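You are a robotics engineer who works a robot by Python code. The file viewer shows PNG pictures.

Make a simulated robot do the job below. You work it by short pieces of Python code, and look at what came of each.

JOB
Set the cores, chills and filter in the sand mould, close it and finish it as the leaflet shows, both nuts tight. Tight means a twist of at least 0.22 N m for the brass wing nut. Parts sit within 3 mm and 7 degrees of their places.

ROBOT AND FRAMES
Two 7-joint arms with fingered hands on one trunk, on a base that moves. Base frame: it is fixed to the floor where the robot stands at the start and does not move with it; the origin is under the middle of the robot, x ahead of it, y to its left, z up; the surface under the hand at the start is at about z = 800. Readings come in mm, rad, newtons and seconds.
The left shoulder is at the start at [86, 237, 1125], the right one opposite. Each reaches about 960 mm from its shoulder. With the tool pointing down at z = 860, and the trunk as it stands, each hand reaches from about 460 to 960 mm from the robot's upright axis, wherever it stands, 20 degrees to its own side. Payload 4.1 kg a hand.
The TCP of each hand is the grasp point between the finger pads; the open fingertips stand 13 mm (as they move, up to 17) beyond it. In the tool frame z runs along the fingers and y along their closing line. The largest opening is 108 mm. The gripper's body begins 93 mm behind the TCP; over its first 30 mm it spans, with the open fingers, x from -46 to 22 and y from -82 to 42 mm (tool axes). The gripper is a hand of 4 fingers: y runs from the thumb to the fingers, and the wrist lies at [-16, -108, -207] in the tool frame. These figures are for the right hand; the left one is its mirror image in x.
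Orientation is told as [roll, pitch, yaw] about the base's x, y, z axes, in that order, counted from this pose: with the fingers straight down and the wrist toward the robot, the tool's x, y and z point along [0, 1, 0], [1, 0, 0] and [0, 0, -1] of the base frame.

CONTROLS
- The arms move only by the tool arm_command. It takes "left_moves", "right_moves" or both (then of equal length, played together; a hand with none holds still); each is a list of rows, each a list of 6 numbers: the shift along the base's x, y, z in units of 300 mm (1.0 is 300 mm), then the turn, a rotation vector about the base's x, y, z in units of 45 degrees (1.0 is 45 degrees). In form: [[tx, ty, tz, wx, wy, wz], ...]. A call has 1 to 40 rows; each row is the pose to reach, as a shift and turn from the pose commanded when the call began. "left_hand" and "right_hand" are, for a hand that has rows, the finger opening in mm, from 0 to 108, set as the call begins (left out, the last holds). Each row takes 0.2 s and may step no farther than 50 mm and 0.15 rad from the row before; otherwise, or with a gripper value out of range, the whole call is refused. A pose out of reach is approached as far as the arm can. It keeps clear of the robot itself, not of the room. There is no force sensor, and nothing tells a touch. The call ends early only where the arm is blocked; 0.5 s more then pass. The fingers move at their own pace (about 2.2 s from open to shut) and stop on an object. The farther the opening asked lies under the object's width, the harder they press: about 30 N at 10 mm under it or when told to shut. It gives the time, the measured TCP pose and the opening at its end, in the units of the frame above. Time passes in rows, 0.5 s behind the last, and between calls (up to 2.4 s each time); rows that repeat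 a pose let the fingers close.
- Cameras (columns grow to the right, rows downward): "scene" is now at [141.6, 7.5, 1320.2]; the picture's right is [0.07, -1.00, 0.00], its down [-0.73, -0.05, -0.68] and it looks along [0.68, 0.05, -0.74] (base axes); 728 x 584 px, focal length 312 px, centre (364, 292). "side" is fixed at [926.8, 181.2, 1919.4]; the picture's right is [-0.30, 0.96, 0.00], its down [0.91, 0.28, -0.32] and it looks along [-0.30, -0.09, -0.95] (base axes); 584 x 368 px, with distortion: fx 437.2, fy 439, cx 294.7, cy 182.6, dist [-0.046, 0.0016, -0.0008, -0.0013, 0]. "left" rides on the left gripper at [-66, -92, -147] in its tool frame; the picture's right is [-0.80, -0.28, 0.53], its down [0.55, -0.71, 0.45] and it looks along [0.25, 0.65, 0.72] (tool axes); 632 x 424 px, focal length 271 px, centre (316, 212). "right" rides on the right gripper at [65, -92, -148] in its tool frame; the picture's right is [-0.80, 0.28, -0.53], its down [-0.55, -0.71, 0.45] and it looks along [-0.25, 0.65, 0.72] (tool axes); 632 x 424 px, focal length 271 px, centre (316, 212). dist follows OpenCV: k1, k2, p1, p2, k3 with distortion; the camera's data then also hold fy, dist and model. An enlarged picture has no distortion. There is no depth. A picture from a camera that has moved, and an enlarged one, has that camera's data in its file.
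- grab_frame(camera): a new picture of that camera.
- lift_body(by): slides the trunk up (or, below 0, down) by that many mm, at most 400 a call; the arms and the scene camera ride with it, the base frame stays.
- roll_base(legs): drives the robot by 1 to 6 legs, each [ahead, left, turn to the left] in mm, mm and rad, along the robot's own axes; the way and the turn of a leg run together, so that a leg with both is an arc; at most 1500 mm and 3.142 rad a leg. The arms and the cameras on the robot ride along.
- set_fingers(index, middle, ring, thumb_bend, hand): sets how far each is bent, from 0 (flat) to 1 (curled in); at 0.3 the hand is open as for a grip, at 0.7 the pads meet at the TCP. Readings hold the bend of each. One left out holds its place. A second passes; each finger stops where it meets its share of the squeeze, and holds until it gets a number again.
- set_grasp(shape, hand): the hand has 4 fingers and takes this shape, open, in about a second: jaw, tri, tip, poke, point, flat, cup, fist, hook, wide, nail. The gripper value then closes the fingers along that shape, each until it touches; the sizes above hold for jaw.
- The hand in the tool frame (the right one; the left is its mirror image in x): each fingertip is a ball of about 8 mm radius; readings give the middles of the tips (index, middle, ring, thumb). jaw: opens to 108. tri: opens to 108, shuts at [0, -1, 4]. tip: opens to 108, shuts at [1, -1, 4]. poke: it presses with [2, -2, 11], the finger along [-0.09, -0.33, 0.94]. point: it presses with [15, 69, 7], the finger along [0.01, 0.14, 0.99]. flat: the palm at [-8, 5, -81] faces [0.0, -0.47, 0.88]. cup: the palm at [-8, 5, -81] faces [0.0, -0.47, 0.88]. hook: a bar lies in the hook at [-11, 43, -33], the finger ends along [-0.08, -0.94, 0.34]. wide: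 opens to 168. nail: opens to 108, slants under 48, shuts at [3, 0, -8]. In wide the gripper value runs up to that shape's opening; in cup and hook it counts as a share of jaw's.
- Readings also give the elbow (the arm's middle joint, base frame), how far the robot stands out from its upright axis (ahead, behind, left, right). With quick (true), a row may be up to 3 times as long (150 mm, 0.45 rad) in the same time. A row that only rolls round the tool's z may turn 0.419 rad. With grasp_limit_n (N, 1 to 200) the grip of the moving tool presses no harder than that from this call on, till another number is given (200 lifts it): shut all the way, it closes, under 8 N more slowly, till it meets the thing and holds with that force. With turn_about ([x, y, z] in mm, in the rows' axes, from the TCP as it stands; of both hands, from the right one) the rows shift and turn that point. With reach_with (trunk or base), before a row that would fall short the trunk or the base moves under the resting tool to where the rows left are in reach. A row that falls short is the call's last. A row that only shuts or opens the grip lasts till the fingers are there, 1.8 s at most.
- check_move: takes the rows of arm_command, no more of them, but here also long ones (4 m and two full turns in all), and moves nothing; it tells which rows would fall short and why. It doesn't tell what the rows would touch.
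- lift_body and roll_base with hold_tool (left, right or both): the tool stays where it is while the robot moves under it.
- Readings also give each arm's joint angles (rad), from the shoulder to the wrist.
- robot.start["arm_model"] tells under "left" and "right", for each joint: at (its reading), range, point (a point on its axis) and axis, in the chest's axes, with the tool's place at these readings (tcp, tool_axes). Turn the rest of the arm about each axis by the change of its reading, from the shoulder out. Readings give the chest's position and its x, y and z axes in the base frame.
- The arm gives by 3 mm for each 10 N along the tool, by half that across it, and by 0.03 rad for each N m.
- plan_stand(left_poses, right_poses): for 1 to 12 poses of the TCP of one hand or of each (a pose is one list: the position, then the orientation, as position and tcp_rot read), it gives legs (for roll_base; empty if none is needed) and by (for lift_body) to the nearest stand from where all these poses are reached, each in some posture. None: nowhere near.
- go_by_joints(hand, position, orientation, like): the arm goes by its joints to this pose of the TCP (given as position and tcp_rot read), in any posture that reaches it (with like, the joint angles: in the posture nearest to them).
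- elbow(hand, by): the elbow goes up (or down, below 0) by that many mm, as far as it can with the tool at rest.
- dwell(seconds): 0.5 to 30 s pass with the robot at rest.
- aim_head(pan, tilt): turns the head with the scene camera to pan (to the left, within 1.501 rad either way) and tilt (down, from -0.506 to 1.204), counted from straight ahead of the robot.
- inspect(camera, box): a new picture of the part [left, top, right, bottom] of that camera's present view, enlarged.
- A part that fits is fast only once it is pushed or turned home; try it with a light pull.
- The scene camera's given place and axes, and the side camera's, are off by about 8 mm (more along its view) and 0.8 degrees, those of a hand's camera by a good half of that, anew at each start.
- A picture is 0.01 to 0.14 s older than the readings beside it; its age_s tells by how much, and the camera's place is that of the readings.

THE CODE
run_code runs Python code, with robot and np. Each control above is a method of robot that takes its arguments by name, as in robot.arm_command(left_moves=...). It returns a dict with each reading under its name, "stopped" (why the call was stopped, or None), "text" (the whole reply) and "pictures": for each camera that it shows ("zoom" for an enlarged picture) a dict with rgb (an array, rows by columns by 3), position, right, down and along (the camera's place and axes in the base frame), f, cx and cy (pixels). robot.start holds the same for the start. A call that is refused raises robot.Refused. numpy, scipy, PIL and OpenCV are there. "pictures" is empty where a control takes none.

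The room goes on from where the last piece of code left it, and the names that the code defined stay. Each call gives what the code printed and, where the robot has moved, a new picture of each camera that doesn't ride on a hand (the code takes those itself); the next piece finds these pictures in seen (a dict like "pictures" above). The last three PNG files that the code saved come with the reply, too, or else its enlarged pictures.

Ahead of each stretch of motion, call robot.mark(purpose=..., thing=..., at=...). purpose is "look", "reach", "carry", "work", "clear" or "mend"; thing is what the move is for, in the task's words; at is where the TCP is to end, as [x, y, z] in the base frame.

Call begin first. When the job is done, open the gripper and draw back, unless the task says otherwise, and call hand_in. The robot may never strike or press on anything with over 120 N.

Request:
begin()

```text
The code runs in /workdir/runs/start0.
clock: 0.0
left_position: [554.2, 337.8, 1098.0]
left_tcp_rot: [-0.001, 0.001, -0.001]
left_gripper_width: 107.5
left_shape: jaw
left_bend: [0.3, 0.3, 0.3, 0.3]
left_fingertips: [[-9.2, 61.3, 4.4], [9.5, 62.4, 3.4], [28.7, 61.5, 0.0], [6.8, -60.8, 2.2]]
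left_joint angles: [0.85, 1.257, -0.195, 2.292, 1.285, -1.803, 0.984]
left_elbow: [278.0, 572.1, 1097.8]
right_position: [556.4, -77.3, 1105.9]
right_tcp_rot: [-0.003, 0.001, -0.001]
right_gripper_width: 107.7
right_shape: jaw
right_bend: [0.3, 0.3, 0.3, 0.3]
right_fingertips: [[8.9, 60.4, 3.9], [-9.8, 62.1, 4.4], [-28.3, 62.6, -0.3], [-6.7, -61.0, 1.8]]
right_joint angles: [1.644, 0.934, -0.949, 1.899, -1.847, 1.716, -1.885]
right_elbow: [414.6, -415.2, 1240.4]
trunk travel left (down, up): [-625.0, 315.0]
robot x, y, heading: [1.5, 1.0, -0.003]
stands out: [639.0, 289.0, 652.0, 488.0]
chest position: [4.9, 0.9, 1118.7]
chest axes: [[1.0, 0.0, -0.0039], [0.0, 1.0, -0.0009], [0.0039, 0.0009, 1.0]]
head pan, tilt: [0.073, 0.824]
at 0 s; pictures: scene, side
```

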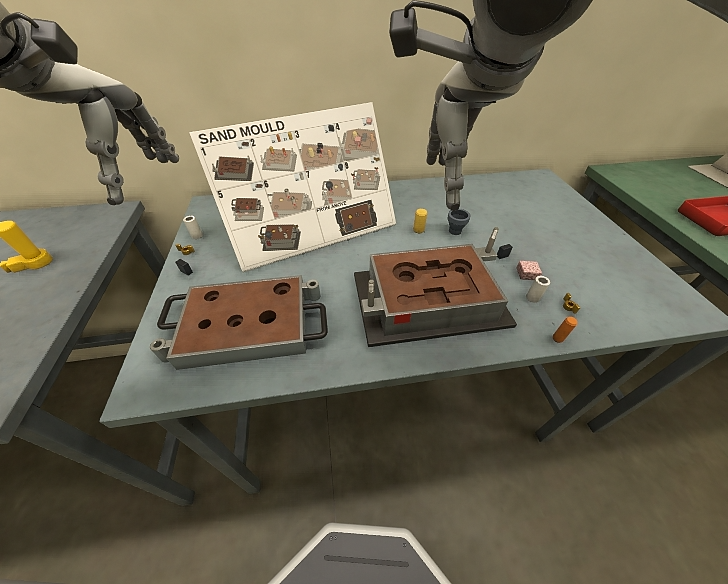

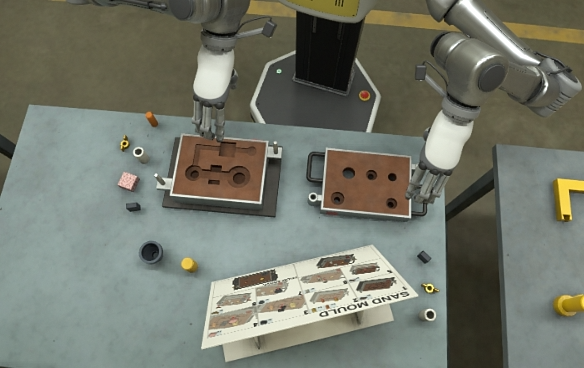

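```python
from PIL import Image
import cv2, json
def save(p,name):
    Image.fromarray(p['rgb']).save(name)
r=robot.inspect(camera='scene',box=[180,90,410,280])
p=r['pictures']['zoom']; print(p['rgb'].shape,{k:v for k,v in p.items() if k!='rgb'})
save(p,'leaf.png')
print(robot.start.keys())
print(robot.start['arm_model'])
```

```text
(584, 728, 3) {'position': array([ 141.6,    7.5, 1320.2]), 'right': array([ 7.240e-02, -9.974e-01,  7.000e-04]), 'down': array([-0.734 , -0.0537, -0.677 ]), 'along': array([ 0.6753,  0.0486, -0.736 ]), 'f': 960.1, 'cx': 576.1, 'cy': 620.9, 'age_s': 0.081}
dict_keys(['stopped', 'text', 'clock', 'left_position', 'left_tcp_rot', 'left_gripper_width', 'left_shape', 'left_bend', 'left_fingertips', 'left_joint angles', 'left_elbow', 'right_position', 'right_tcp_rot', 'right_gripper_width', 'right_shape', 'right_bend', 'right_fingertips', 'right_joint angles', 'right_elbow', 'trunk travel left (down, up)', 'robot x, y, heading', 'stands out', 'chest position', 'chest axes', 'head pan, tilt', 'pictures', 'arm_model'])
{'left': {'at': [0.85085, 1.25734, -0.196, 2.29197, 1.28526, -1.80345, 0.98489], 'range': [[-1.15192, 2.96706], [-0.40143, 2.56563], [-2.56563, 2.56563], [0.03491, 2.51327], [-2.86234, 2.86234], [-2.00713, 2.00713], [-3.00197, 3.00197]], 'point': [[65.6, 164.6, 0.7], [81.9, 236.0, 7.9], [131.7, 338.6, -5.7], [271.9, 568.8, -19.4], [328.5, 498.1, 43.6], [436.3, 352.1, 190.9], [469.7, 352.1, 147.1]], 'axis': [[0.0012, -0.9551, -0.2964], [0.6566, -0.2228, 0.7206], [-0.4333, -0.8934, 0.1185], [0.4776, -0.3392, -0.8105], [-0.2879, 0.8111, -0.5091], [-0.6619, -0.5528, -0.5063], [-0.607, -0.001, 0.7947]], 'slides': [False, False, False, False, False, False, False], 'tcp': [545.9, 336.1, -15.4], 'tool_axes': [[-0.0004, 1.0, 0.0009], [1.0, 0.0004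, 0.0065], [0.0065, 0.0009, -1.0]]}, 'right': {'at': [1.64445, 0.93445, -0.94981, 1.89857, -1.84569, 1.71548, -1.88443], 'range': [[-1.15192, 2.96706], [-0.40143, 2.56563], [-2.56563, 2.56563], [0.03491, 2.51327], [-2.86234, 2.86234], [-2.00713, 2.00713], [-3.00197, 3.00197]], 'point': [[65.6, -166.7, 0.4], [87.2, -233.4, 22.7], [179.4, -296.5, 49.7], [408.2, -418.1, 125.0], [452.9, -326.9, 167.8], [438.4, -95.5, 197.6], [471.8, -95.5, 153.9]], 'axis': [[-0.0012, -0.9556, 0.2946], [0.0774, -0.2938, -0.9527], [0.8023, -0.5489, 0.2344], [-0.4073, -0.2164, 0.8873], [0.1548, 0.9411, 0.3005], [-0.7557, 0.3087, -0.5776], [0.6074, 0.0007, -0.7944]], 'slides': [False, False, False, False, False, False, False], 'tcp': [548.0, -79.2, -8.6], 'tool_axes': [[-0.0002, 1.0, 0.0007], [1.0, 0.0002, 0.007], [0.007, 0.0007, -1.0]]}}
at 0 s; pictures: leaf.png
```

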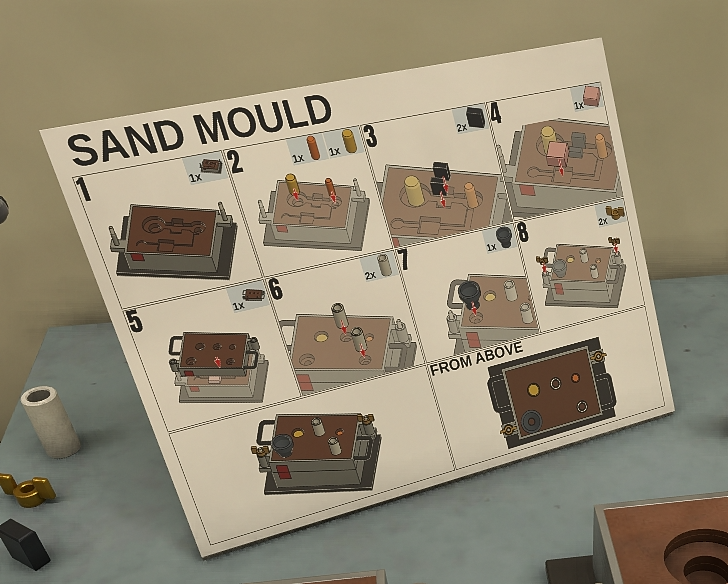

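```python
def zoom(cam,box,name=None):
    p=robot.inspect(camera=cam,box=[int(v) for v in box])['pictures']['zoom']
    if name: save(p,name)
    return p
a=zoom('scene',[195,125,305,213],'a.png')
b=zoom('scene',[285,105,395,193],'b.png')
c=zoom('scene',[215,175,325,263],'c.png')
```

```text
at 0 s; pictures: a.png, b.png, c.png
```

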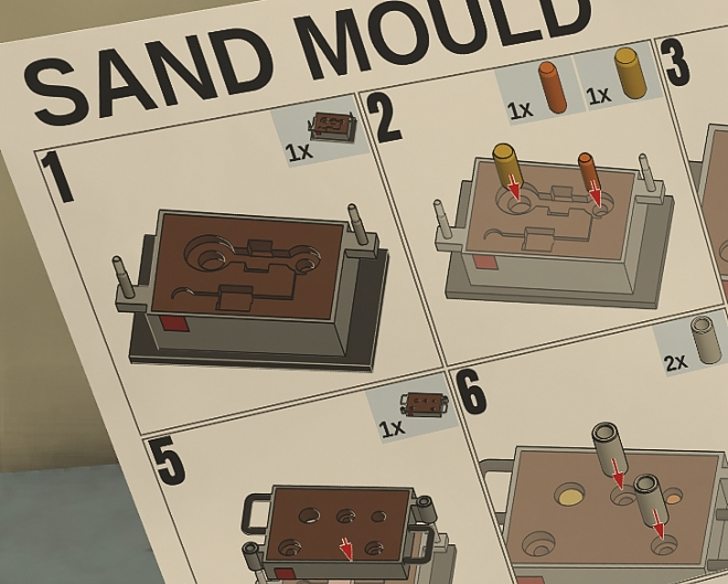

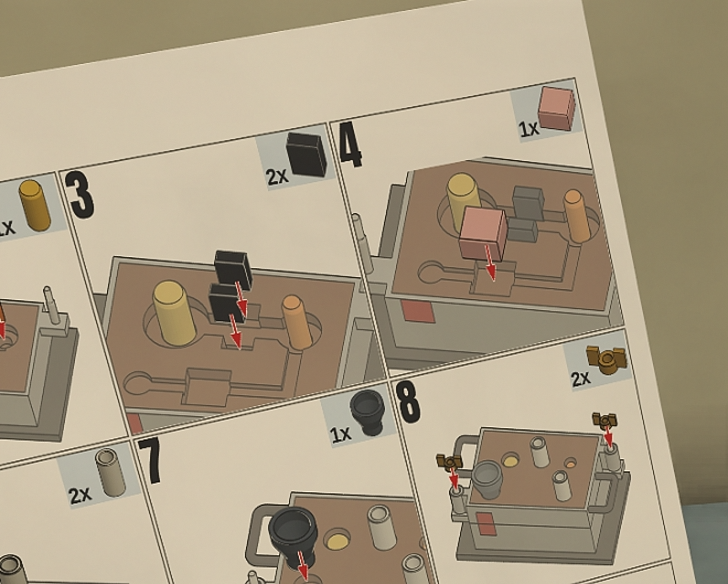

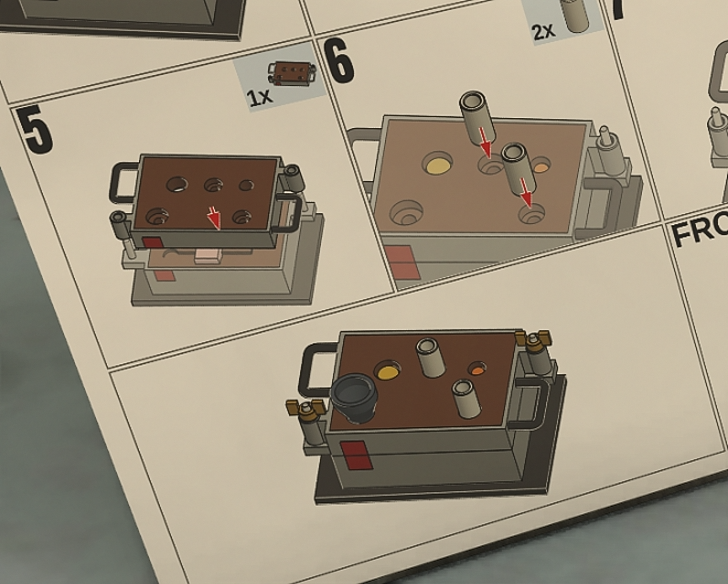

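```python
a=zoom('scene',[300,160,400,240],'a.png')
b=zoom('scene',[350,215,530,359],'b.png')
c=zoom('scene',[140,240,340,400],'c.png')
```

```text
at 0 s; pictures: a.png, b.png, c.png
```

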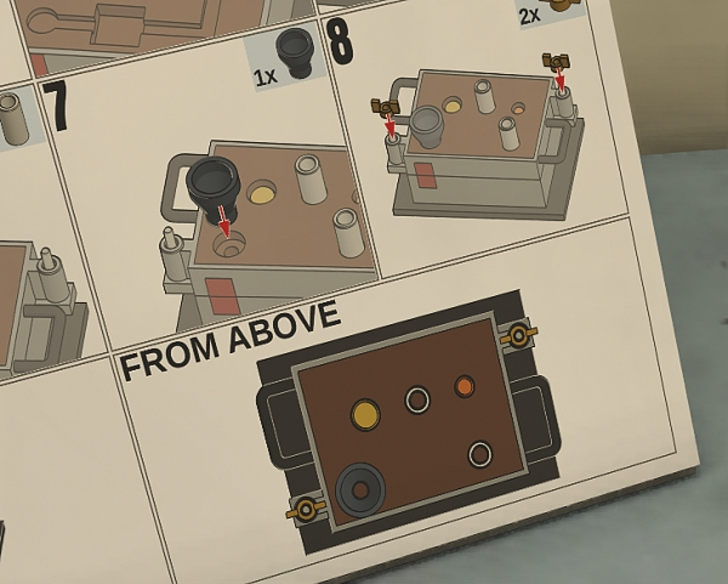

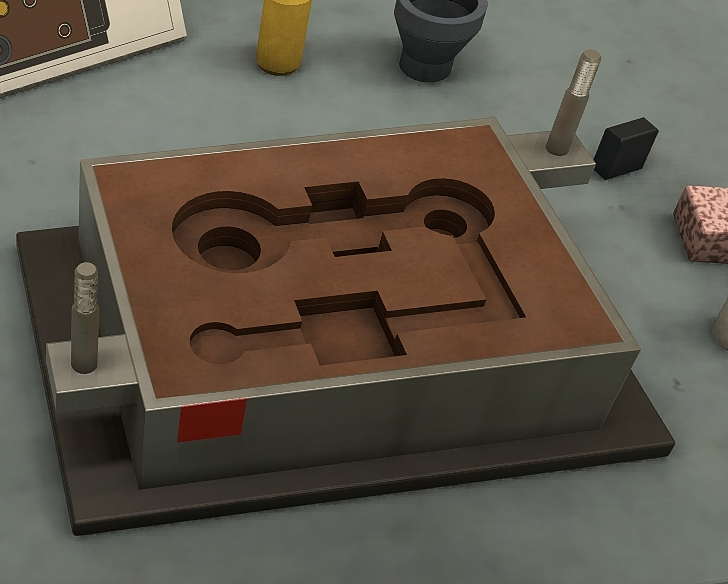

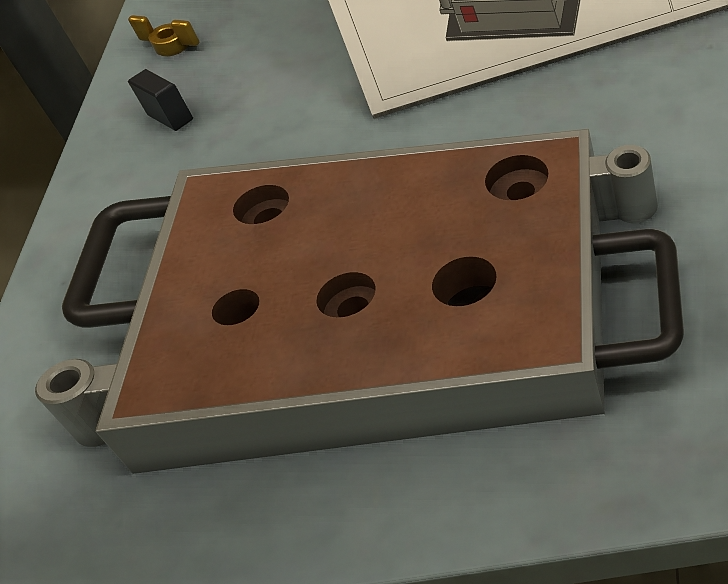

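```python
a=zoom('scene',[480,225,620,350],'a.png')
b=zoom('scene',[150,200,250,290],'b.png')
c=zoom('scene',[400,190,510,270],'c.png')
```

```text
at 0 s; pictures: a.png, b.png, c.png
```

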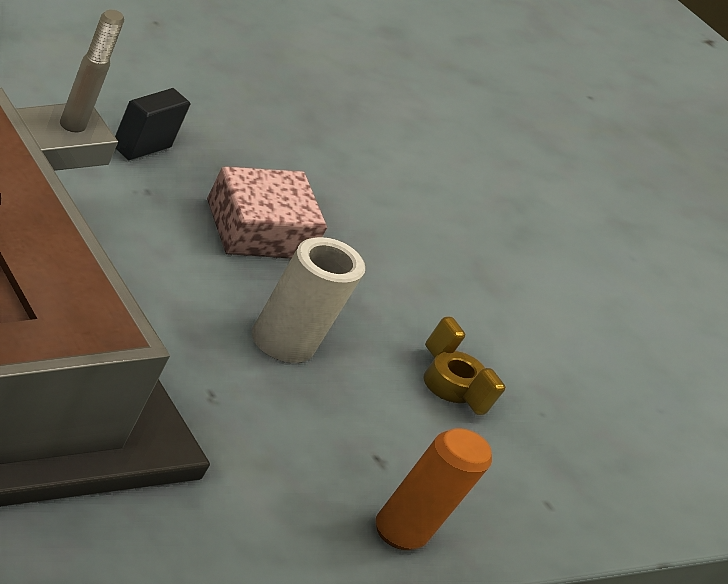

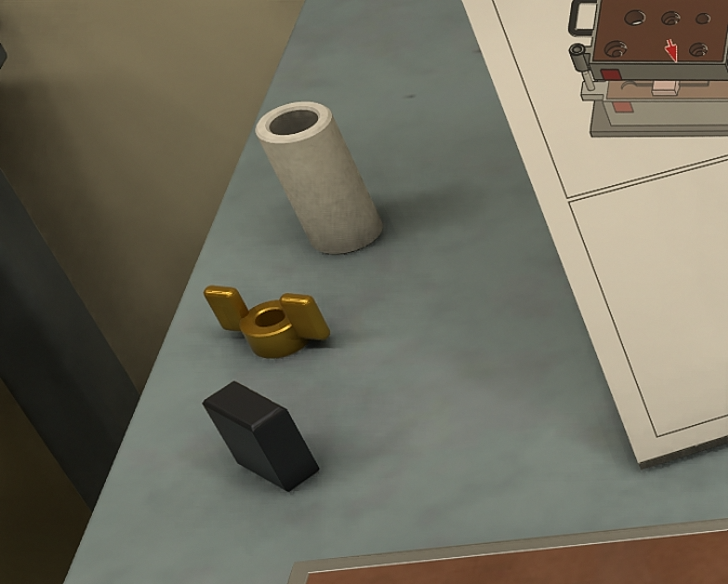

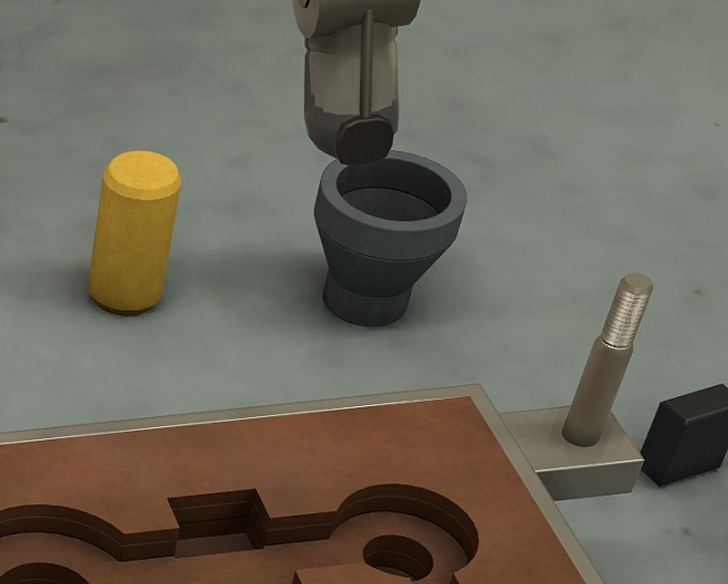

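```python
a=zoom('side',[100,100,300,230],'a.png')
b=zoom('side',[290,130,450,235],'b.png')
c=zoom('side',[380,230,480,335],'c.png')
for p in (a,b,c): print(p['rgb'].shape,{k:v for k,v in p.items() if k!='rgb'})
```

```text
(372, 584, 3) {'position': array([ 926.8,  181.2, 1919.4]), 'right': array([-0.2958,  0.9553,  0.    ]), 'down': array([ 0.9064,  0.2806, -0.3158]), 'along': array([-0.3017, -0.0934, -0.9488]), 'f': 1246.1, 'cx': 564.2, 'cy': 236.3, 'age_s': 0.101}
(372, 584, 3) {'position': array([ 926.8,  181.2, 1919.4]), 'right': array([-0.2958,  0.9553,  0.    ]), 'down': array([ 0.9064,  0.2806, -0.3158]), 'along': array([-0.3017, -0.0934, -0.9488]), 'f': 1543.4, 'cx': 23.7, 'cy': 186.2, 'age_s': 0.101}
(372, 584, 3) {'position': array([ 926.8,  181.2, 1919.4]), 'right': array([-0.2958,  0.9553,  0.    ]), 'down': array([ 0.9064,  0.2806, -0.3158]), 'along': array([-0.3017, -0.0934, -0.9488]), 'f': 1520.6, 'cx': -184.7, 'cy': -164.7, 'age_s': 0.101}
at 0 s; pictures: a.png, b.png, c.png
```

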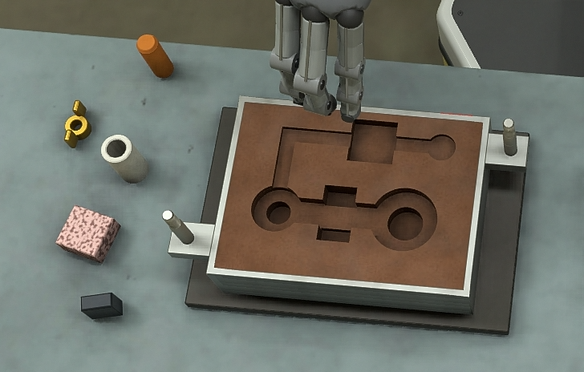

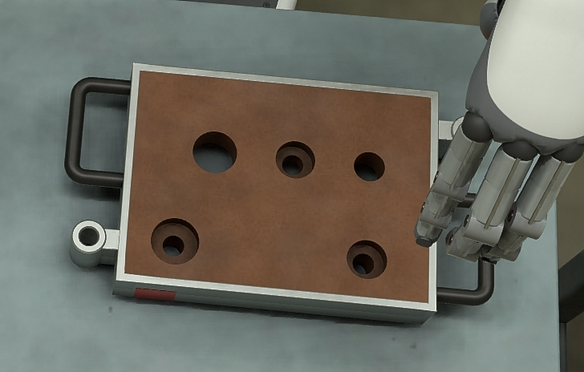

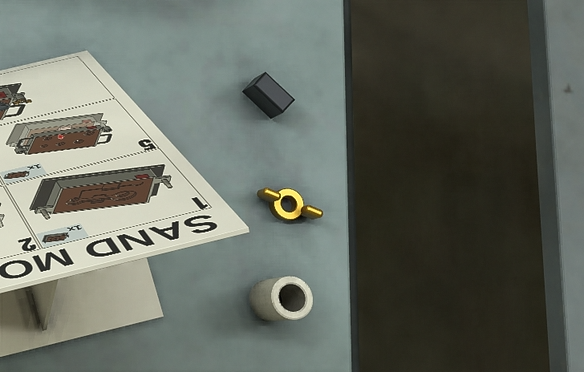

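```python
L0=robot.grab_frame(camera='left')['pictures']['left']; R0=robot.grab_frame(camera='right')['pictures']['right']
save(L0,'a.png'); save(R0,'b.png')
for p in (L0,R0): print(p['rgb'].shape,{k:v for k,v in p.items() if k!='rgb'})
S0=robot.start['pictures']['scene']; D0=robot.start['pictures']['side']
for p in (S0,D0): print(p['rgb'].shape,{k:v for k,v in p.items() if k!='rgb'})
```

```text
(424, 632, 3) {'position': array([ 461.6,  273.1, 1244.7]), 'right': array([-0.2837, -0.7986, -0.5309]), 'down': array([-0.7061,  0.5486, -0.4477]), 'along': array([ 0.6487,  0.2478, -0.7196]), 'f': 270.8, 'cx': 316.0, 'cy': 212.0, 'age_s': 0.11}
(424, 632, 3) {'position': array([ 464.9,  -12. , 1253.7]), 'right': array([ 0.2853, -0.7965,  0.5331]), 'down': array([-0.705 , -0.5512, -0.4463]), 'along': array([ 0.6494, -0.2485, -0.7188]), 'f': 270.8, 'cx': 316.0, 'cy': 212.0, 'age_s': 0.08}
(584, 728, 3) {'position': array([ 141.6,    7.5, 1320.2]), 'right': array([ 7.240e-02, -9.974e-01,  7.000e-04]), 'down': array([-0.734 , -0.0537, -0.677 ]), 'along': array([ 0.6753,  0.0486, -0.736 ]), 'f': 312.4, 'cx': 364.0, 'cy': 292.0, 'age_s': 0.081}
(368, 584, 3) {'position': array([ 926.8,  181.2, 1919.4]), 'right': array([-0.2958,  0.9553,  0.    ]), 'down': array([ 0.9064,  0.2806, -0.3158]), 'along': array([-0.3017, -0.0934, -0.9488]), 'f': 437.2, 'cx': 294.7, 'cy': 182.6, 'fy': 439.0, 'dist': array([-0.046 ,  0.0016, -0.0008, -0.0013,  0.    ]), 'model': 'radial', 'age_s': 0.101}
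at 0 s; pictures: a.png, b.png
```

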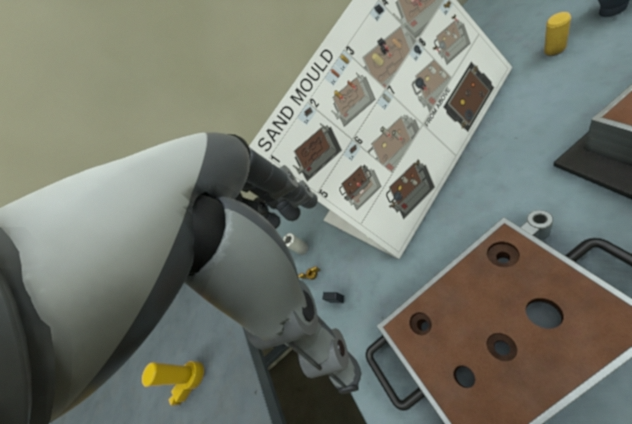

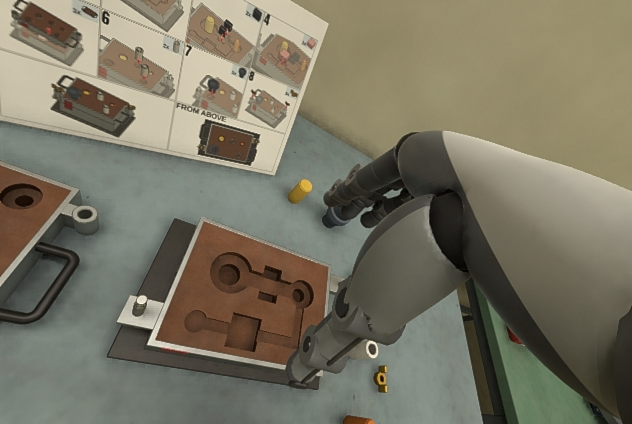

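```python
from scipy.spatial.transform import Rotation as Rot
from scipy.optimize import least_squares
from scipy.ndimage import map_coordinates, gaussian_filter
from PIL import ImageDraw
np.set_printoptions(precision=3,suppress=True,linewidth=160)
A=lambda *v: np.array(v,float)
R_DOWN=np.array([[0,1,0],[1,0,0],[0,0,-1.]]).T   # columns: tool axes in base
def rpy2R(rpy): return Rot.from_euler('xyz',rpy).as_matrix()@R_DOWN
def R2rpy(R): return Rot.from_matrix(R@R_DOWN.T).as_euler('xyz')
CAL={c:np.zeros(6) for c in ('scene','side','left','right')}  # dt (cam axes, mm), drot (cam axes, rad)
PIC={}
def snap(name,cam,box=None):
    if box is None:
        r=robot.grab_frame(camera=cam); p=r['pictures'][cam]
    else:
        r=robot.inspect(camera=cam,box=[int(round(v)) for v in box]); p=r['pictures']['zoom']
    p=dict(p); p['cam']=cam; p['name']=name; p['read']={k:v for k,v in r.items() if k not in('pictures','text')}
    PIC[name]=p
    return p
def campose(p,cal=None):
    cal=CAL[p['cam']] if cal is None else cal
    R=np.array([p['right'],p['down'],p['along']]).T
    u,s,vt=np.linalg.svd(R); R=u@vt
    return np.array(p['position'])+R@cal[:3], R@Rot.from_rotvec(cal[3:]).as_matrix()
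def proj(p,X,cal=None):
    c,R=campose(p,cal); Y=(np.asarray(X,float)-c)@R
    return np.stack([p['cx']+p['f']*Y[...,0]/Y[...,2],p['cy']+p['f']*Y[...,1]/Y[...,2]],-1)
def ray(p,uv,cal=None):
    c,R=campose(p,cal); d=R@A((uv[0]-p['cx'])/p['f'],(uv[1]-p['cy'])/p['f'],1); return c,d/np.linalg.norm(d)
def onz(p,uv,z):
    c,d=ray(p,uv); return c+d*(z-c[2])/d[2]
def tri(obs):
    M=np.zeros((3,3)); b=np.zeros(3)
    for p,uv in obs:
        c,d=ray(p,uv); P=np.eye(3)-np.outer(d,d); M+=P; b+=P@c
    X=np.linalg.solve(M,b)
    return X,[float(np.linalg.norm(np.cross(X-ray(p,uv)[0],ray(p,uv)[1]))) for p,uv in obs]
snap('s_drag','scene',[350,215,530,359]); snap('s_cope','scene',[140,240,340,400])
snap('s_R','scene',[480,225,620,350]); snap('s_L','scene',[150,200,250,290]); snap('s_far','scene',[400,190,510,270]); snap('s_leaf','scene',[180,90,410,280])
snap('d_drag','side',[145,125,295,221]); snap('d_cope','side',[290,130,450,235]); snap('d_L','side',[380,230,480,335]); snap('d_R','side',[85,105,185,220]); snap('d_far','side',[120,222,220,285]); snap('d_leaf','side',[190,220,430,368])
snap('r_drag','right',[90,205,390,405]); snap('r_cope','right',[0,150,200,335]); snap('l_cope','left',[340,200,632,424]); snap('l_L','left',[260,220,380,320]); snap('l_drag','left',[480,0,632,200])
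snap('r_leaf','right',[0,0,340,220]); snap('l_leaf','left',[240,0,540,270]); snap('r_R','right',[320,320,440,424])
print(PIC['r_drag']['read'].keys())
save(PIC['d_drag'],'a.png'); save(PIC['r_drag'],'b.png'); save(PIC['l_cope'],'c.png')
```

```text
dict_keys(['stopped', '2.11 times; it has an f, cx and cy of its own'])
at 0 s; pictures: a.png, b.png, c.png
```

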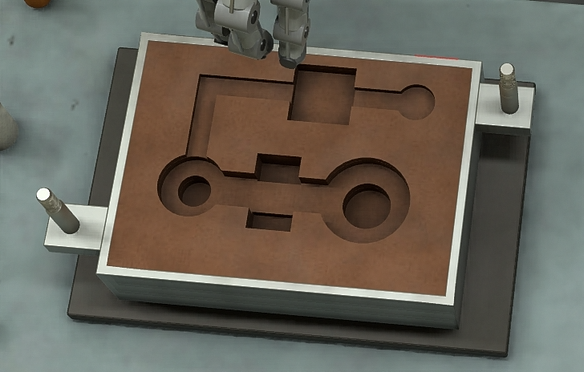

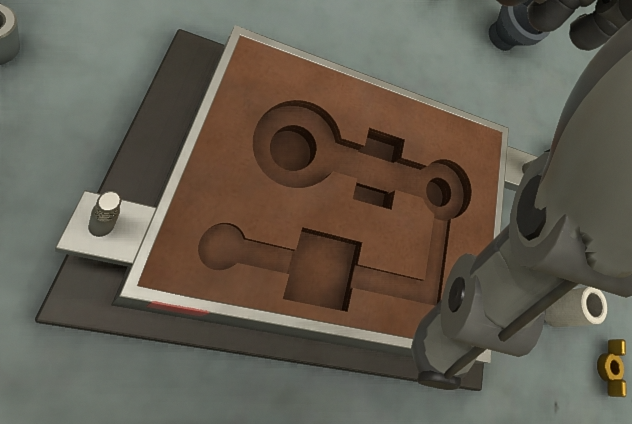

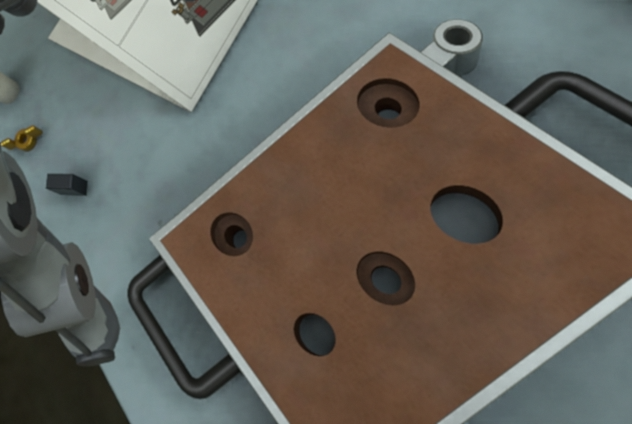

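```python
P=PIC
pts={
'dFL':[('s_drag',(92,166)),('d_drag',(447,296)),('r_drag',(240,35))],
'dFR':[('s_drag',(491,125)),('d_drag',(107,265)),('r_drag',(503,132))],
'dNR':[('s_drag',(622,343)),('d_drag',(148,41))],
'dNL':[('s_drag',(156,398)),('d_drag',(474,67)),('r_drag',(137,287))],
'pinL':[('s_drag',(85,268)),('d_drag',(508,69)),('r_drag',(108,201))],
'pinR':[('s_drag',(591,55)),('d_drag',(43,194))],
'cFL':[('s_cope',(187,177)),('d_cope',(428,303)),('l_cope',(160,240))],
'cFR':[('s_cope',(580,137)),('d_cope',(125,274)),('l_cope',(390,43))],
'cNR':[('s_cope',(583,362)),('d_cope',(140,70))],
'cNL':[('s_cope',(113,418)),('d_cope',(431,97))],
'lugR':[('s_cope',(628,159)),('d_cope',(89,235)),('l_cope',(457,35))],
}
for k,o in pts.items():
    X,e=tri([(P[n],uv) for n,uv in o]); print(k,X,np.round(e,1))
save(P['r_cope'],'a.png'); save(P['l_drag'],'b.png'); save(P['d_R'],'c.png')
```

```text
dFL [666.537  16.175 870.798] [10.1  6.8  3.6]
dFR [ 713.524 -201.205  874.871] [7.3 4.6 3. ]
dNR [ 556.72  -237.168  868.917] [4.6 4.6]
dNL [508.578 -20.097 868.068] [8.3 5.  3.5]
pinL [527.742  14.127 930.529] [8.8 5.9 2.9]
pinR [ 695.24  -232.542  935.18 ] [5.8 5.8]
cFL [572.355 389.567 835.104] [15.9 12.2  4.5]
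cFR [619.579 172.138 837.448] [11.9  9.2  4.5]
cNR [463.099 140.188 833.147] [9.5 9.5]
cNL [414.706 358.387 834.058] [12.8 12.8]
lugR [600.528 139.274 841.033] [11.7  9.2  4. ]
at 0 s; pictures: a.png, b.png, c.png
```

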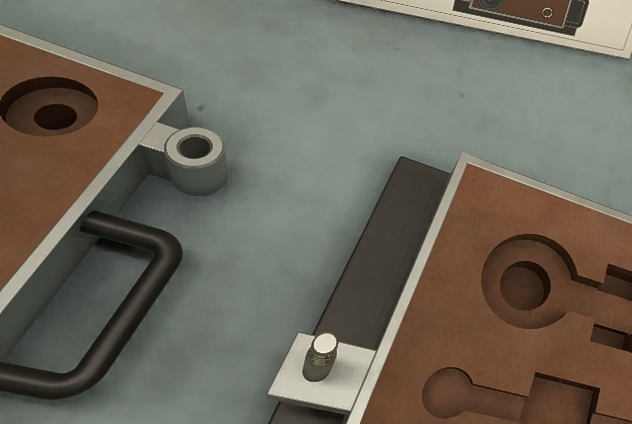

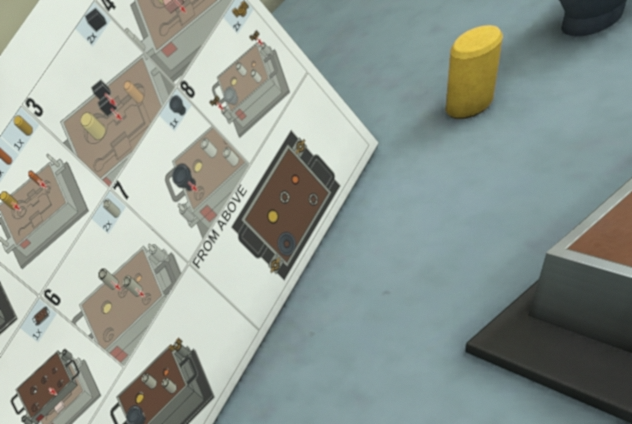

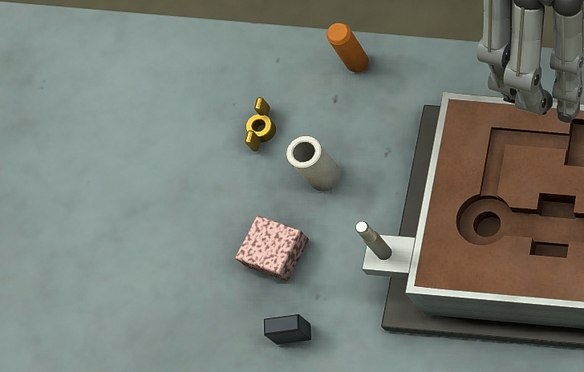

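```python
save(P['d_leaf'],'a.png'); save(P['r_leaf'],'b.png'); save(P['l_leaf'],'c.png')
```

```text
at 0 s; pictures: a.png, b.png, c.png
```

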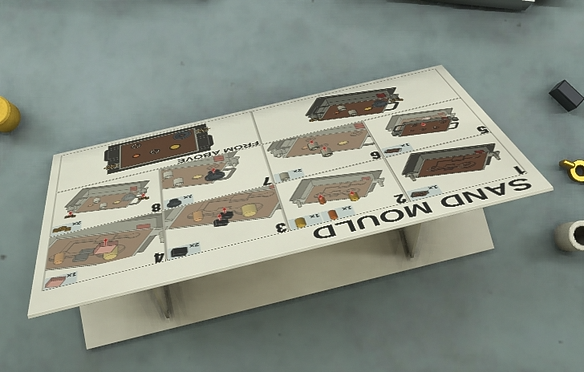

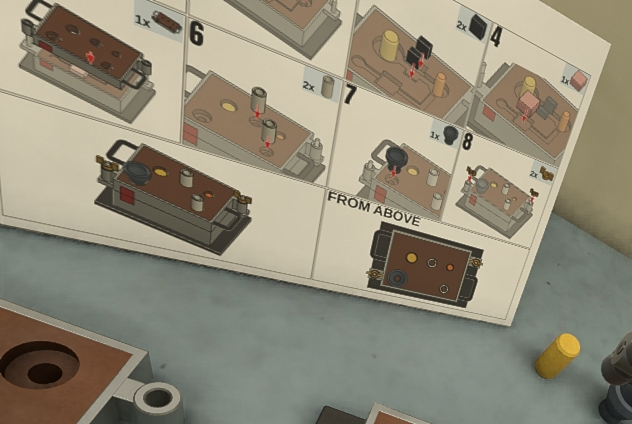

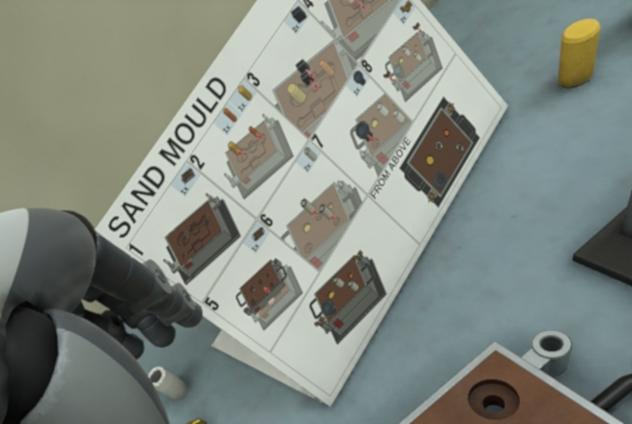

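```python
G={}; PRI={}
def par(n,v,s=None,m=None):
    G[n]=float(v)
    if s is not None: PRI[n]=(float(v if m is None else m),s)
for c,(st,sr) in dict(scene=(6,.011),side=(6,.011),left=(3.3,.006),right=(3.3,.006)).items():
    for i in range(6): par(f'{c}{i}',0,(st*(1.6 if i==2 else 1) if i<3 else sr))
def calof(g,c): return A(*[g[f'{c}{i}'] for i in range(6)])
def Rz(a): return A([np.cos(a),-np.sin(a),0],[np.sin(a),np.cos(a),0],[0,0,1])
def loc(g,o,X): return np.asarray(X,float)@Rz(g[o+'a']).T+A(g[o+'x'],g[o+'y'],g[o+'z'])
for n,v in dict(Dx=611,Dy=-110,Dz=870,Da=.214,Cx=517,Cy=265,Cz=835,Ca=.214+np.pi,hw=80,hl=110,px=55,py=138,pz=62,lugz=6).items(): par(n,v)
PTS=[]  # (pic, uv, fn, sigma px)
def addpt(obs,fn,s=1.5):
    for n,uv in obs: PTS.append((n,np.array(uv,float),fn,s))
def freept(name,obs,s=1.5):
    X,_=tri([(P[n],uv) for n,uv in obs])
    for i in range(3): par(f'{name}_{i}',X[i])
    addpt(obs,lambda g,name=name:A(*[g[f'{name}_{i}'] for i in range(3)]),s)
for k,(sx,sy) in dict(FL=(1,1),FR=(1,-1),NR=(-1,-1),NL=(-1,1)).items():
    addpt(pts['d'+k],lambda g,sx=sx,sy=sy:loc(g,'D',[sx*g['hw'],sy*g['hl'],0]))
    addpt(pts['c'+k],lambda g,sx=sx,sy=sy:loc(g,'C',[-sx*g['hw'],-sy*g['hl'],0]))
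addpt(pts['pinL']+[('r_cope',(325,343))],lambda g:loc(g,'D',[-g['px'],g['py'],g['pz']]))
addpt(pts['pinR'],lambda g:loc(g,'D',[g['px'],-g['py'],g['pz']]))
addpt(pts['lugR']+[('r_cope',(194,147))],lambda g:loc(g,'C',[-g['px'],g['py'],g['lugz']]))
addpt([('s_cope',(64,380))],lambda g:loc(g,'C',[g['px'],-g['py'],g['lugz']]))
addpt([('r_cope',(164,93))],lambda g:loc(g,'C',[-g['hw'],g['hl'],0]))
addpt([('l_drag',(567,247))],lambda g:loc(g,'D',[g['hw'],g['hl'],0]),2)
freept('lfBL',[('s_leaf',(203,556)),('d_leaf',(442,65)),('l_leaf',(330,404))])
freept('lfBR',[('s_leaf',(674,411)),('d_leaf',(54,154)),('l_leaf',(507,105)),('r_leaf',(510,324))])
freept('lfTR',[('s_leaf',(603,38)),('d_leaf',(28,315)),('r_leaf',(609,44))])
freept('lfTL',[('s_leaf',(40,130)),('d_leaf',(553,188))])
freept('plFL',[('s_drag',(17,233)),('d_drag',(508,352)),('r_drag',(179,30)),('l_drag',(467,345))],2.5)
EDG=[]  # dict(pic, fn, idx, uv, n, s)
def picpose(g,p):
    cal=calof(g,p['cam'])
    k=p.get('grp')
    if k and f'{k}:0' in g: cal=cal+A(*[g[f'{k}:{i}'] for i in range(6)])
    return cal
def resid(g,pts_=None,edg_=None):
    out=[]
    for n,uv,fn,s in (PTS if pts_ is None else pts_):
        p=P[n]; out.append((proj(p,fn(g),picpose(g,p))-uv)/s)
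    for e in (EDG if edg_ is None else edg_):
        p=P[e['pic']]; q=proj(p,e['fn'](g)[e['idx']],picpose(g,p))
        out.append(((q-e['uv'])*e['n']).sum(1)/e['s'])
    return np.concatenate(out) if out else np.zeros(0)
def solve(names=None,pts_=None,edg_=None,verbose=True,fs=2.0):
    names=list(G) if names is None else list(names)
    x0=A(*[G[n] for n in names]); pr=[(i,*PRI[n]) for i,n in enumerate(names) if n in PRI]
    def f(x):
        g=dict(G); g.update(zip(names,x)); r=resid(g,pts_,edg_)
        r=np.sign(r)*fs*np.sqrt(np.log1p((r/fs)**2))
        return np.concatenate([r,[(x[i]-m)/s for i,m,s in pr],1e-4*(x-x0)])
    s=least_squares(f,x0,x_scale='jac',max_nfev=40)
    G.update(zip(names,map(float,s.x)))
    for c in CAL: CAL[c]=calof(G,c)
    cov=np.linalg.pinv(s.jac.T@s.jac); sd=dict(zip(names,np.sqrt(np.diag(cov))))
    if verbose:
        r=resid(G,pts_,edg_); print('n',len(r),'rms',np.sqrt(np.mean(r**2)).round(2),'med',np.median(abs(r)).round(2))
    return sd
def show(keys,sd=None): print(', '.join(f'{k}={G[k]:.{4 if abs(G[k])<4 and (k.endswith("a") ) else 2}f}'+(f'±{sd[k]:.2g}' if sd and k in sd else '') for k in keys))
solve(fs=100); sd=solve()
show('Dx Dy Dz Da Cx Cy Cz Ca hw hl px py pz lugz'.split(),sd)
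for c in CAL: print(c,CAL[c][:3],np.degrees(CAL[c][3:]))
for k in ('lfBL','lfBR','lfTL','lfTR','plFL'): print(k,[round(G[f'{k}_{i}'],1) for i in range(3)])
```

```text
n 100 rms 0.4 med 0.27
n 100 rms 0.4 med 0.27
Dx=607.74±3.4, Dy=-111.27±3.2, Dz=875.74±5.2, Da=0.2200±0.0043, Cx=517.12±3.1, Cy=260.19±2.9, Cz=842.47±5.5, Ca=3.3560±0.0044, hw=80.09±0.78, hl=110.34±1.1, px=55.01±0.63, py=138.32±1.4, pz=61.25±0.98, lugz=2.30±0.87
scene [ 6.836 -0.863 10.634] [0.242 0.42  0.246]
side [ 1.454 -2.659 -4.681] [ 0.12   0.231 -0.6  ]
left [-1.983 -1.469 -0.756] [ 0.009 -0.098 -0.055]
right [-2.412  1.645 -0.231] [-0.213 -0.076  0.13 ]
lfBL [665.6, 318.4, 808.7]
lfBR [879.6, -41.5, 809.8]
lfTL [793.9, 396.1, 1067.9]
lfTR [1008.1, 34.6, 1068.4]
plFL [671.3, 56.2, 814.0]
at 0 s; pictures: none, as the robot has not moved
```

```python
def pj(p,X): return proj(p,X,picpose(G,p))
def samp(p,uv,order=1):
    return np.stack([map_coordinates(p['rgb'][...,c].astype(float),[uv[...,1]-.5,uv[...,0]-.5],order=order,mode='constant') for c in range(3)],-1)
def rect(p,o,z=0,xr=(-100,100),yr=(-160,160),k=3,grid=20,gam=0.7):
    xs=np.arange(xr[1],xr[0],-1/k)-.5/k; ys=np.arange(yr[1],yr[0],-1/k)-.5/k
    X,Y=np.meshgrid(xs,ys,indexing='ij'); L=np.stack([X,Y,np.full_like(X,z)],-1)
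    W=loc(G,o,L) if o else L
    im=255*(np.clip(samp(p,pj(p,W)),0,255)/255)**gam
    im=Image.fromarray(im.astype(np.uint8)); d=ImageDraw.Draw(im)
    if grid:
        for x in range(int(np.ceil(xr[0]/grid))*grid,int(xr[1])+1,grid):
            d.text((0,(xr[1]-x)*k-5),str(x),fill=(0,255,255))
            for y in range(int(np.ceil(yr[0]/grid))*grid,int(yr[1])+1,grid):
                u,v=(yr[1]-y)*k,(xr[1]-x)*k; d.line([u-2,v,u+2,v],fill=(0,255,0)); d.line([u,v-2,u,v+2],fill=(0,255,0))
        for y in range(int(np.ceil(yr[0]/grid))*grid,int(yr[1])+1,grid): d.text(((yr[1]-y)*k-8,0),str(y),fill=(0,255,255))
    return im
rect(P['r_drag'],'D').save('a.png'); rect(P['s_drag'],'D').save('b.png'); rect(P['l_cope'],'C',yr=(-170,170)).save('c.png')
```

```text
at 0 s; pictures: a.png, b.png, c.png
```

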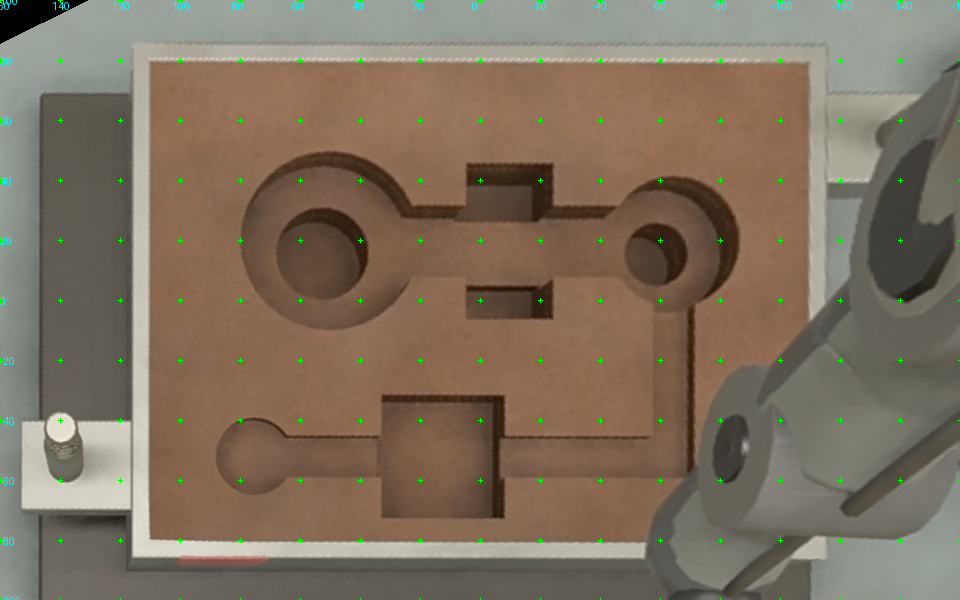

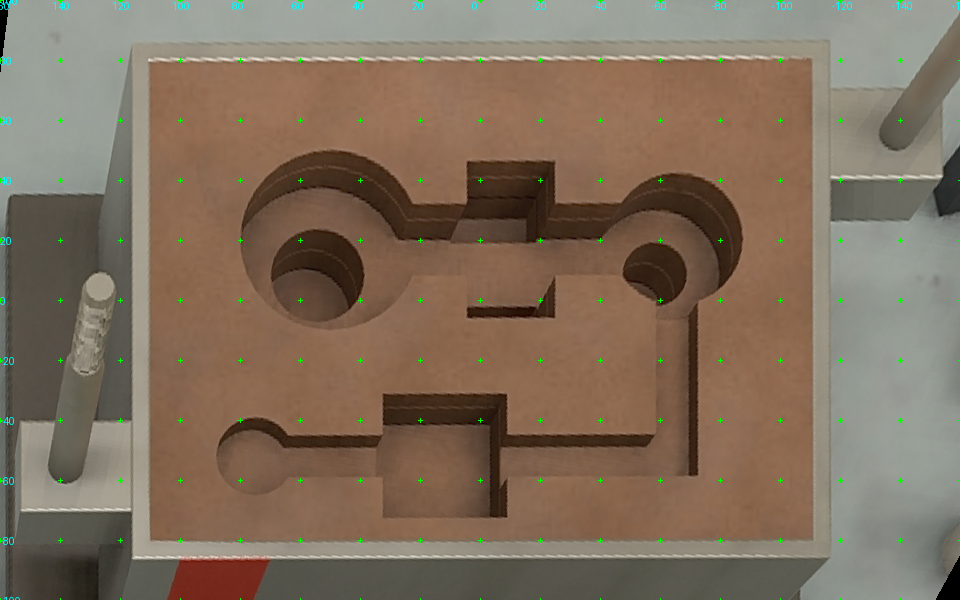

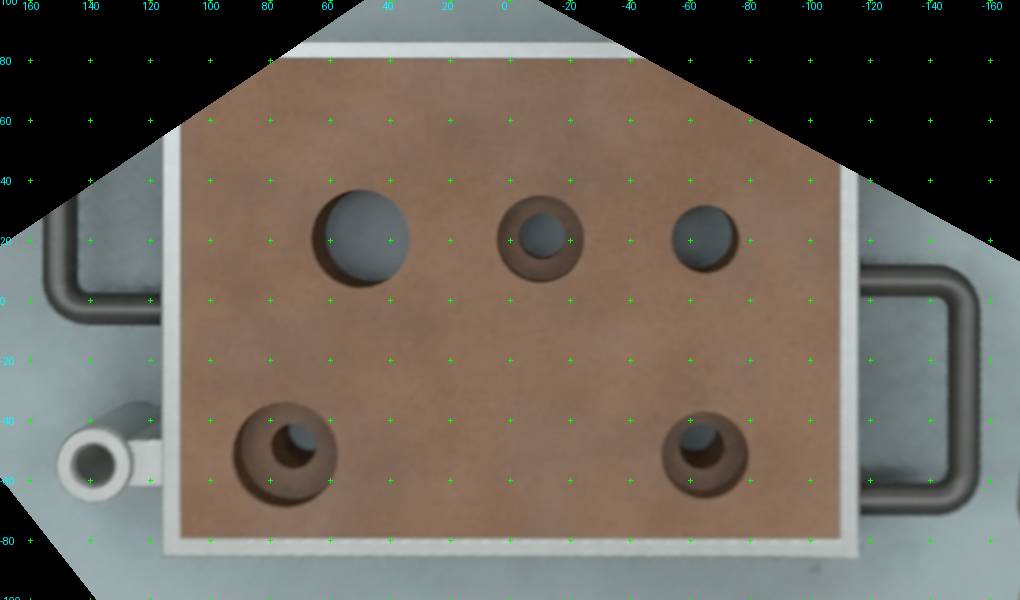

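```python
def ev(g,v): return v(g) if callable(v) else (g[v] if isinstance(v,str) else v)
def line(o,fn,n=14,t0=.06,t1=.94):
    t=np.linspace(t0,t1,n)[:,None]
    def f(g):
        a,b=fn(g); return loc(g,o,A(*a)*(1-t)+A(*b)*t)
    return f
def circ(o,fn,n=28,a0=0,a1=360):
    t=np.radians(np.linspace(a0,a1,n,endpoint=(a1-a0<360)))
    def f(g):
        x,y,z,r=fn(g); return loc(g,o,np.stack([x+r*np.cos(t),y+r*np.sin(t),np.full(n,z)],1))
    return f
def chan(p,kind):
    key='_'+kind
    if key not in p:
        im=p['rgb'].astype(float)
        if kind=='rgb': c=np.stack([gaussian_filter(np.log(im[...,i]+12),0.8) for i in range(3)],-1)
        elif kind=='lin': c=np.stack([gaussian_filter(im[...,i]/110,0.8) for i in range(3)],-1)
        p[key]=c
    return p[key]
def measure(n,fn,rng_mm=1.5,thr=.035,s=None,tag='',kind='lin',mask=None,minpx=2.5):
    p=P[n]; X=fn(G); q=pj(p,X); t=np.gradient(q,axis=0); t/=np.linalg.norm(t,axis=1)[:,None]+1e-9; nr=np.stack([-t[:,1],t[:,0]],1)
    c,R=campose(p,picpose(G,p)); dep=((X-c)@R)[:,2]; 
    if dep.min()<20: return None
    ppm=p['f']/dep.mean(); rng=max(minpx,rng_mm*ppm); ss=np.arange(-rng-1,rng+1.01,.25)
    im=chan(p,kind); H,W=im.shape[:2]; idx=[];uv=[];ns=[]
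    for i in range(len(q)):
        if not(rng+3<q[i,0]<W-rng-3 and rng+3<q[i,1]<H-rng-3): continue
        if mask is not None and not mask(q[i]): continue
        pp=q[i]+ss[:,None,None]*nr[i]+np.arange(-2,3)[None,:,None]*t[i]*.8
        v=np.stack([map_coordinates(im[...,k],[pp[...,1]-.5,pp[...,0]-.5],order=1) for k in range(3)],-1).mean(1)
        gr=np.linalg.norm(v[8:]-v[:-8],axis=1)/2/np.sqrt(3); j=gr.argmax()
        if gr[j]<thr or j==0 or j==len(gr)-1: continue
        lo=j;hi=j
        while lo>0 and gr[lo-1]>.7*gr[j]: lo-=1
        while hi<len(gr)-1 and gr[hi+1]>.7*gr[j]: hi+=1
        w=gr[lo:hi+1]-.7*gr[j]; off=(ss[4:-4][lo:hi+1]*w).sum()/w.sum()
        idx.append(i); uv.append(q[i]+off*nr[i]); ns.append(nr[i])
    if len(idx)<3: return None
    return dict(pic=n,fn=fn,idx=np.array(idx),uv=np.array(uv),n=np.array(ns),s=s or max(.6,.35*ppm),tag=tag)
for n,v in dict(ow=6,cvx=20,b_y=50,b_R=29.5,s_y=-65,s_R=22.5,cvz=-12,b_r=15.5,s_r=10.5,ch_y=-10,ch_l=14.5,ch_o=26,ch_i=11.5,fx=-52,fy=12,fh=20.5,sp_y=75,sp_r=12.5,
                cb_r=16.3,cs_r=11.3,sl_r=14.5,cup_r=17.5,lug_r=12,lugh_r=7,pintop_r=4.3).items(): par(n,v)
def frame_feats(o):
    F={}
    for sg in (1,-1):
        F[f'{o}ix{sg}']=line(o,lambda g,sg=sg:((sg*g['hw'],-g['hl'],0),(sg*g['hw'],g['hl'],0)),20)
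        F[f'{o}iy{sg}']=line(o,lambda g,sg=sg:((-g['hw'],sg*g['hl'],0),(g['hw'],sg*g['hl'],0)),16)
    return F
FD=frame_feats('D'); FC=frame_feats('C')
FD['bigR']=circ('D',lambda g:(g['cvx'],g['b_y'],0,g['b_R']),24,-55,235)
FD['smR']=circ('D',lambda g:(g['cvx'],g['s_y'],0,g['s_R']),16,-150,50)
FD['bigr']=circ('D',lambda g:(g['cvx'],g['b_y'],g['cvz'],g['b_r']))
FD['smr']=circ('D',lambda g:(g['cvx'],g['s_y'],g['cvz'],g['s_r']),20)
FD['spr']=circ('D',lambda g:(g['fx'],g['sp_y'],0,g['sp_r']),14,-45,225)
for sg in (1,-1):
    FD[f'cho{sg}']=line('D',lambda g,sg=sg:((g['cvx']+sg*g['ch_o'],g['ch_y']-g['ch_l'],0),(g['cvx']+sg*g['ch_o'],g['ch_y']+g['ch_l'],0)),7,.12,.88)
    FD[f'fx{sg}']=line('D',lambda g,sg=sg:((g['fx']+sg*g['fh'],g['fy']-g['fh'],0),(g['fx']+sg*g['fh'],g['fy']+g['fh'],0)),8,.1,.9)
    for s2 in (1,-1):
        FD[f'chs{sg}{s2}']=line('D',lambda g,sg=sg,s2=s2:((g['cvx']+sg*g['ch_o'],g['ch_y']+s2*g['ch_l'],0),(g['cvx']+sg*g['ch_i'],g['ch_y']+s2*g['ch_l'],0)),4,.2,.8)
        FD[f'fy{sg}{s2}']=line('D',lambda g,sg=sg,s2=s2:((g['fx']+s2*g['fh'],g['fy']+sg*g['fh'],0),(g['fx']+s2*7,g['fy']+sg*g['fh'],0)),4,.2,.8)
FD['pinL']=circ('D',lambda g:(-g['px'],g['py'],g['pz'],g['pintop_r']),12)
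FD['pinR']=circ('D',lambda g:(g['px'],-g['py'],g['pz'],g['pintop_r']),12)
def cope_feats(o):
    F=frame_feats(o)
    F['cb']=circ(o,lambda g:(g['cvx'],g['b_y'],0,g['cb_r'])); F['cs']=circ(o,lambda g:(g['cvx'],g['s_y'],0,g['cs_r']),20)
    F['sl1']=circ(o,lambda g:(g['cvx'],g['ch_y'],0,g['sl_r']),24); F['sl2']=circ(o,lambda g:(g['fx'],g['s_y'],0,g['sl_r']),24)
    F['cup']=circ(o,lambda g:(g['fx'],g['sp_y'],0,g['cup_r']))
    F['lugL']=circ(o,lambda g:(-g['px'],g['py'],g['lugz'],g['lugh_r']),14); F['lugR']=circ(o,lambda g:(g['px'],-g['py'],g['lugz'],g['lugh_r']),14)
    return F
FC=cope_feats('C')
def meas_all(pics,F,**k):
    out=[]
    for n in pics:
        for t,f in F.items():
            e=measure(n,f,tag=t,**k)
            if e: out.append(e)
    return out
def overlay(n,F=None,E=None,k=1.5,box=None,gam=.8):
    p=P[n]; rgb=(255*(p['rgb']/255.)**gam).astype(np.uint8); H,W=rgb.shape[:2]
    box=box or (0,0,W,H); im=Image.fromarray(rgb).crop(box); im=im.resize((int(im.width*k),int(im.height*k)),Image.BICUBIC); d=ImageDraw.Draw(im); o=A(*box[:2])
    for f in (F.values() if isinstance(F,dict) else (F or [])):
        X=f(G) if callable(f) else np.atleast_2d(f)
        for u,v in (pj(p,X)-o)*k: d.ellipse([u-1,v-1,u+1,v+1],fill=(0,255,0))
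    for e in (E or []):
        if e['pic']==n:
            for u,v in (e['uv']-o)*k: d.point([(u,v),(u+1,v),(u,v+1),(u+1,v+1)],fill=(255,0,255))
    return im
for it,rg in enumerate((2.0,1.5,1.2)):
    EDG=meas_all(['s_drag','d_drag','r_drag','r_cope'],FD,rng_mm=rg)+meas_all(['s_cope','d_cope','l_cope','r_cope'],FC,rng_mm=rg)
    sd=solve()
show([k for k in G if not k[:-1] in CAL and '_0' not in k and '_1' not in k and '_2' not in k],sd)
for c in CAL: print(c,CAL[c][:3],np.degrees(CAL[c][3:]))
overlay('s_drag',FD,EDG).save('a.png'); overlay('r_drag',FD,EDG).save('b.png'); overlay('s_cope',FC,EDG).save('c.png')
```

```text
n 1666 rms 0.66 med 0.19
code10:57: RuntimeWarning: invalid value encountered in sqrt
  cov=np.linalg.pinv(s.jac.T@s.jac); sd=dict(zip(names,np.sqrt(np.diag(cov))))
n 1666 rms 0.49 med 0.18
n 1606 rms 0.44 med 0.19
Dx=607.76±3, Dy=-110.28±2.9, Dz=875.34±4.6, Da=0.2192±0.0035, Cx=517.58±2.6, Cy=261.07±2.5, Cz=843.51±4.8, Ca=3.3534±0.0035, hw=80.26±0.7, hl=110.27±0.96, px=55.06±0.48, py=137.96±1.2, pz=61.15±0.55, lugz=2.03±0.15, ow=6.00±4.5e-13, cvx=20.04±0.18, b_y=49.93±0.44, b_R=29.84±0.26, s_y=-65.08±0.57, s_R=21.89±0.2, cvz=-11.80±0.14, b_r=15.85±0.14, s_r=10.81±0.11, ch_y=-10.08±0.11, ch_l=1198.09±0.0021, ch_o=26.10±0.23, ch_i=136.70±nan, fx=-52.03±0.45, fy=11.92±0.12, fh=20.63±0.18, sp_y=74.93±0.65, sp_r=12.93±0.12, cb_r=16.40±0.15, cs_r=11.39±0.11, sl_r=14.63±0.13, cup_r=17.63±0.16, lug_r=12.00±0, lugh_r=7.45±0.083, pintop_r=3.95±0.057
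scene [ 7.197  0.656 12.054] [0.412 0.296 0.429]
side [ 0.643 -1.008 -4.065] [ 0.201  0.331 -0.591]
left [-1.981 -1.881 -2.176] [ 0.141 -0.331  0.071]
right [-2.898  1.426 -1.109] [-0.093 -0.083  0.089]
at 0 s; pictures: a.png, b.png, c.png
```

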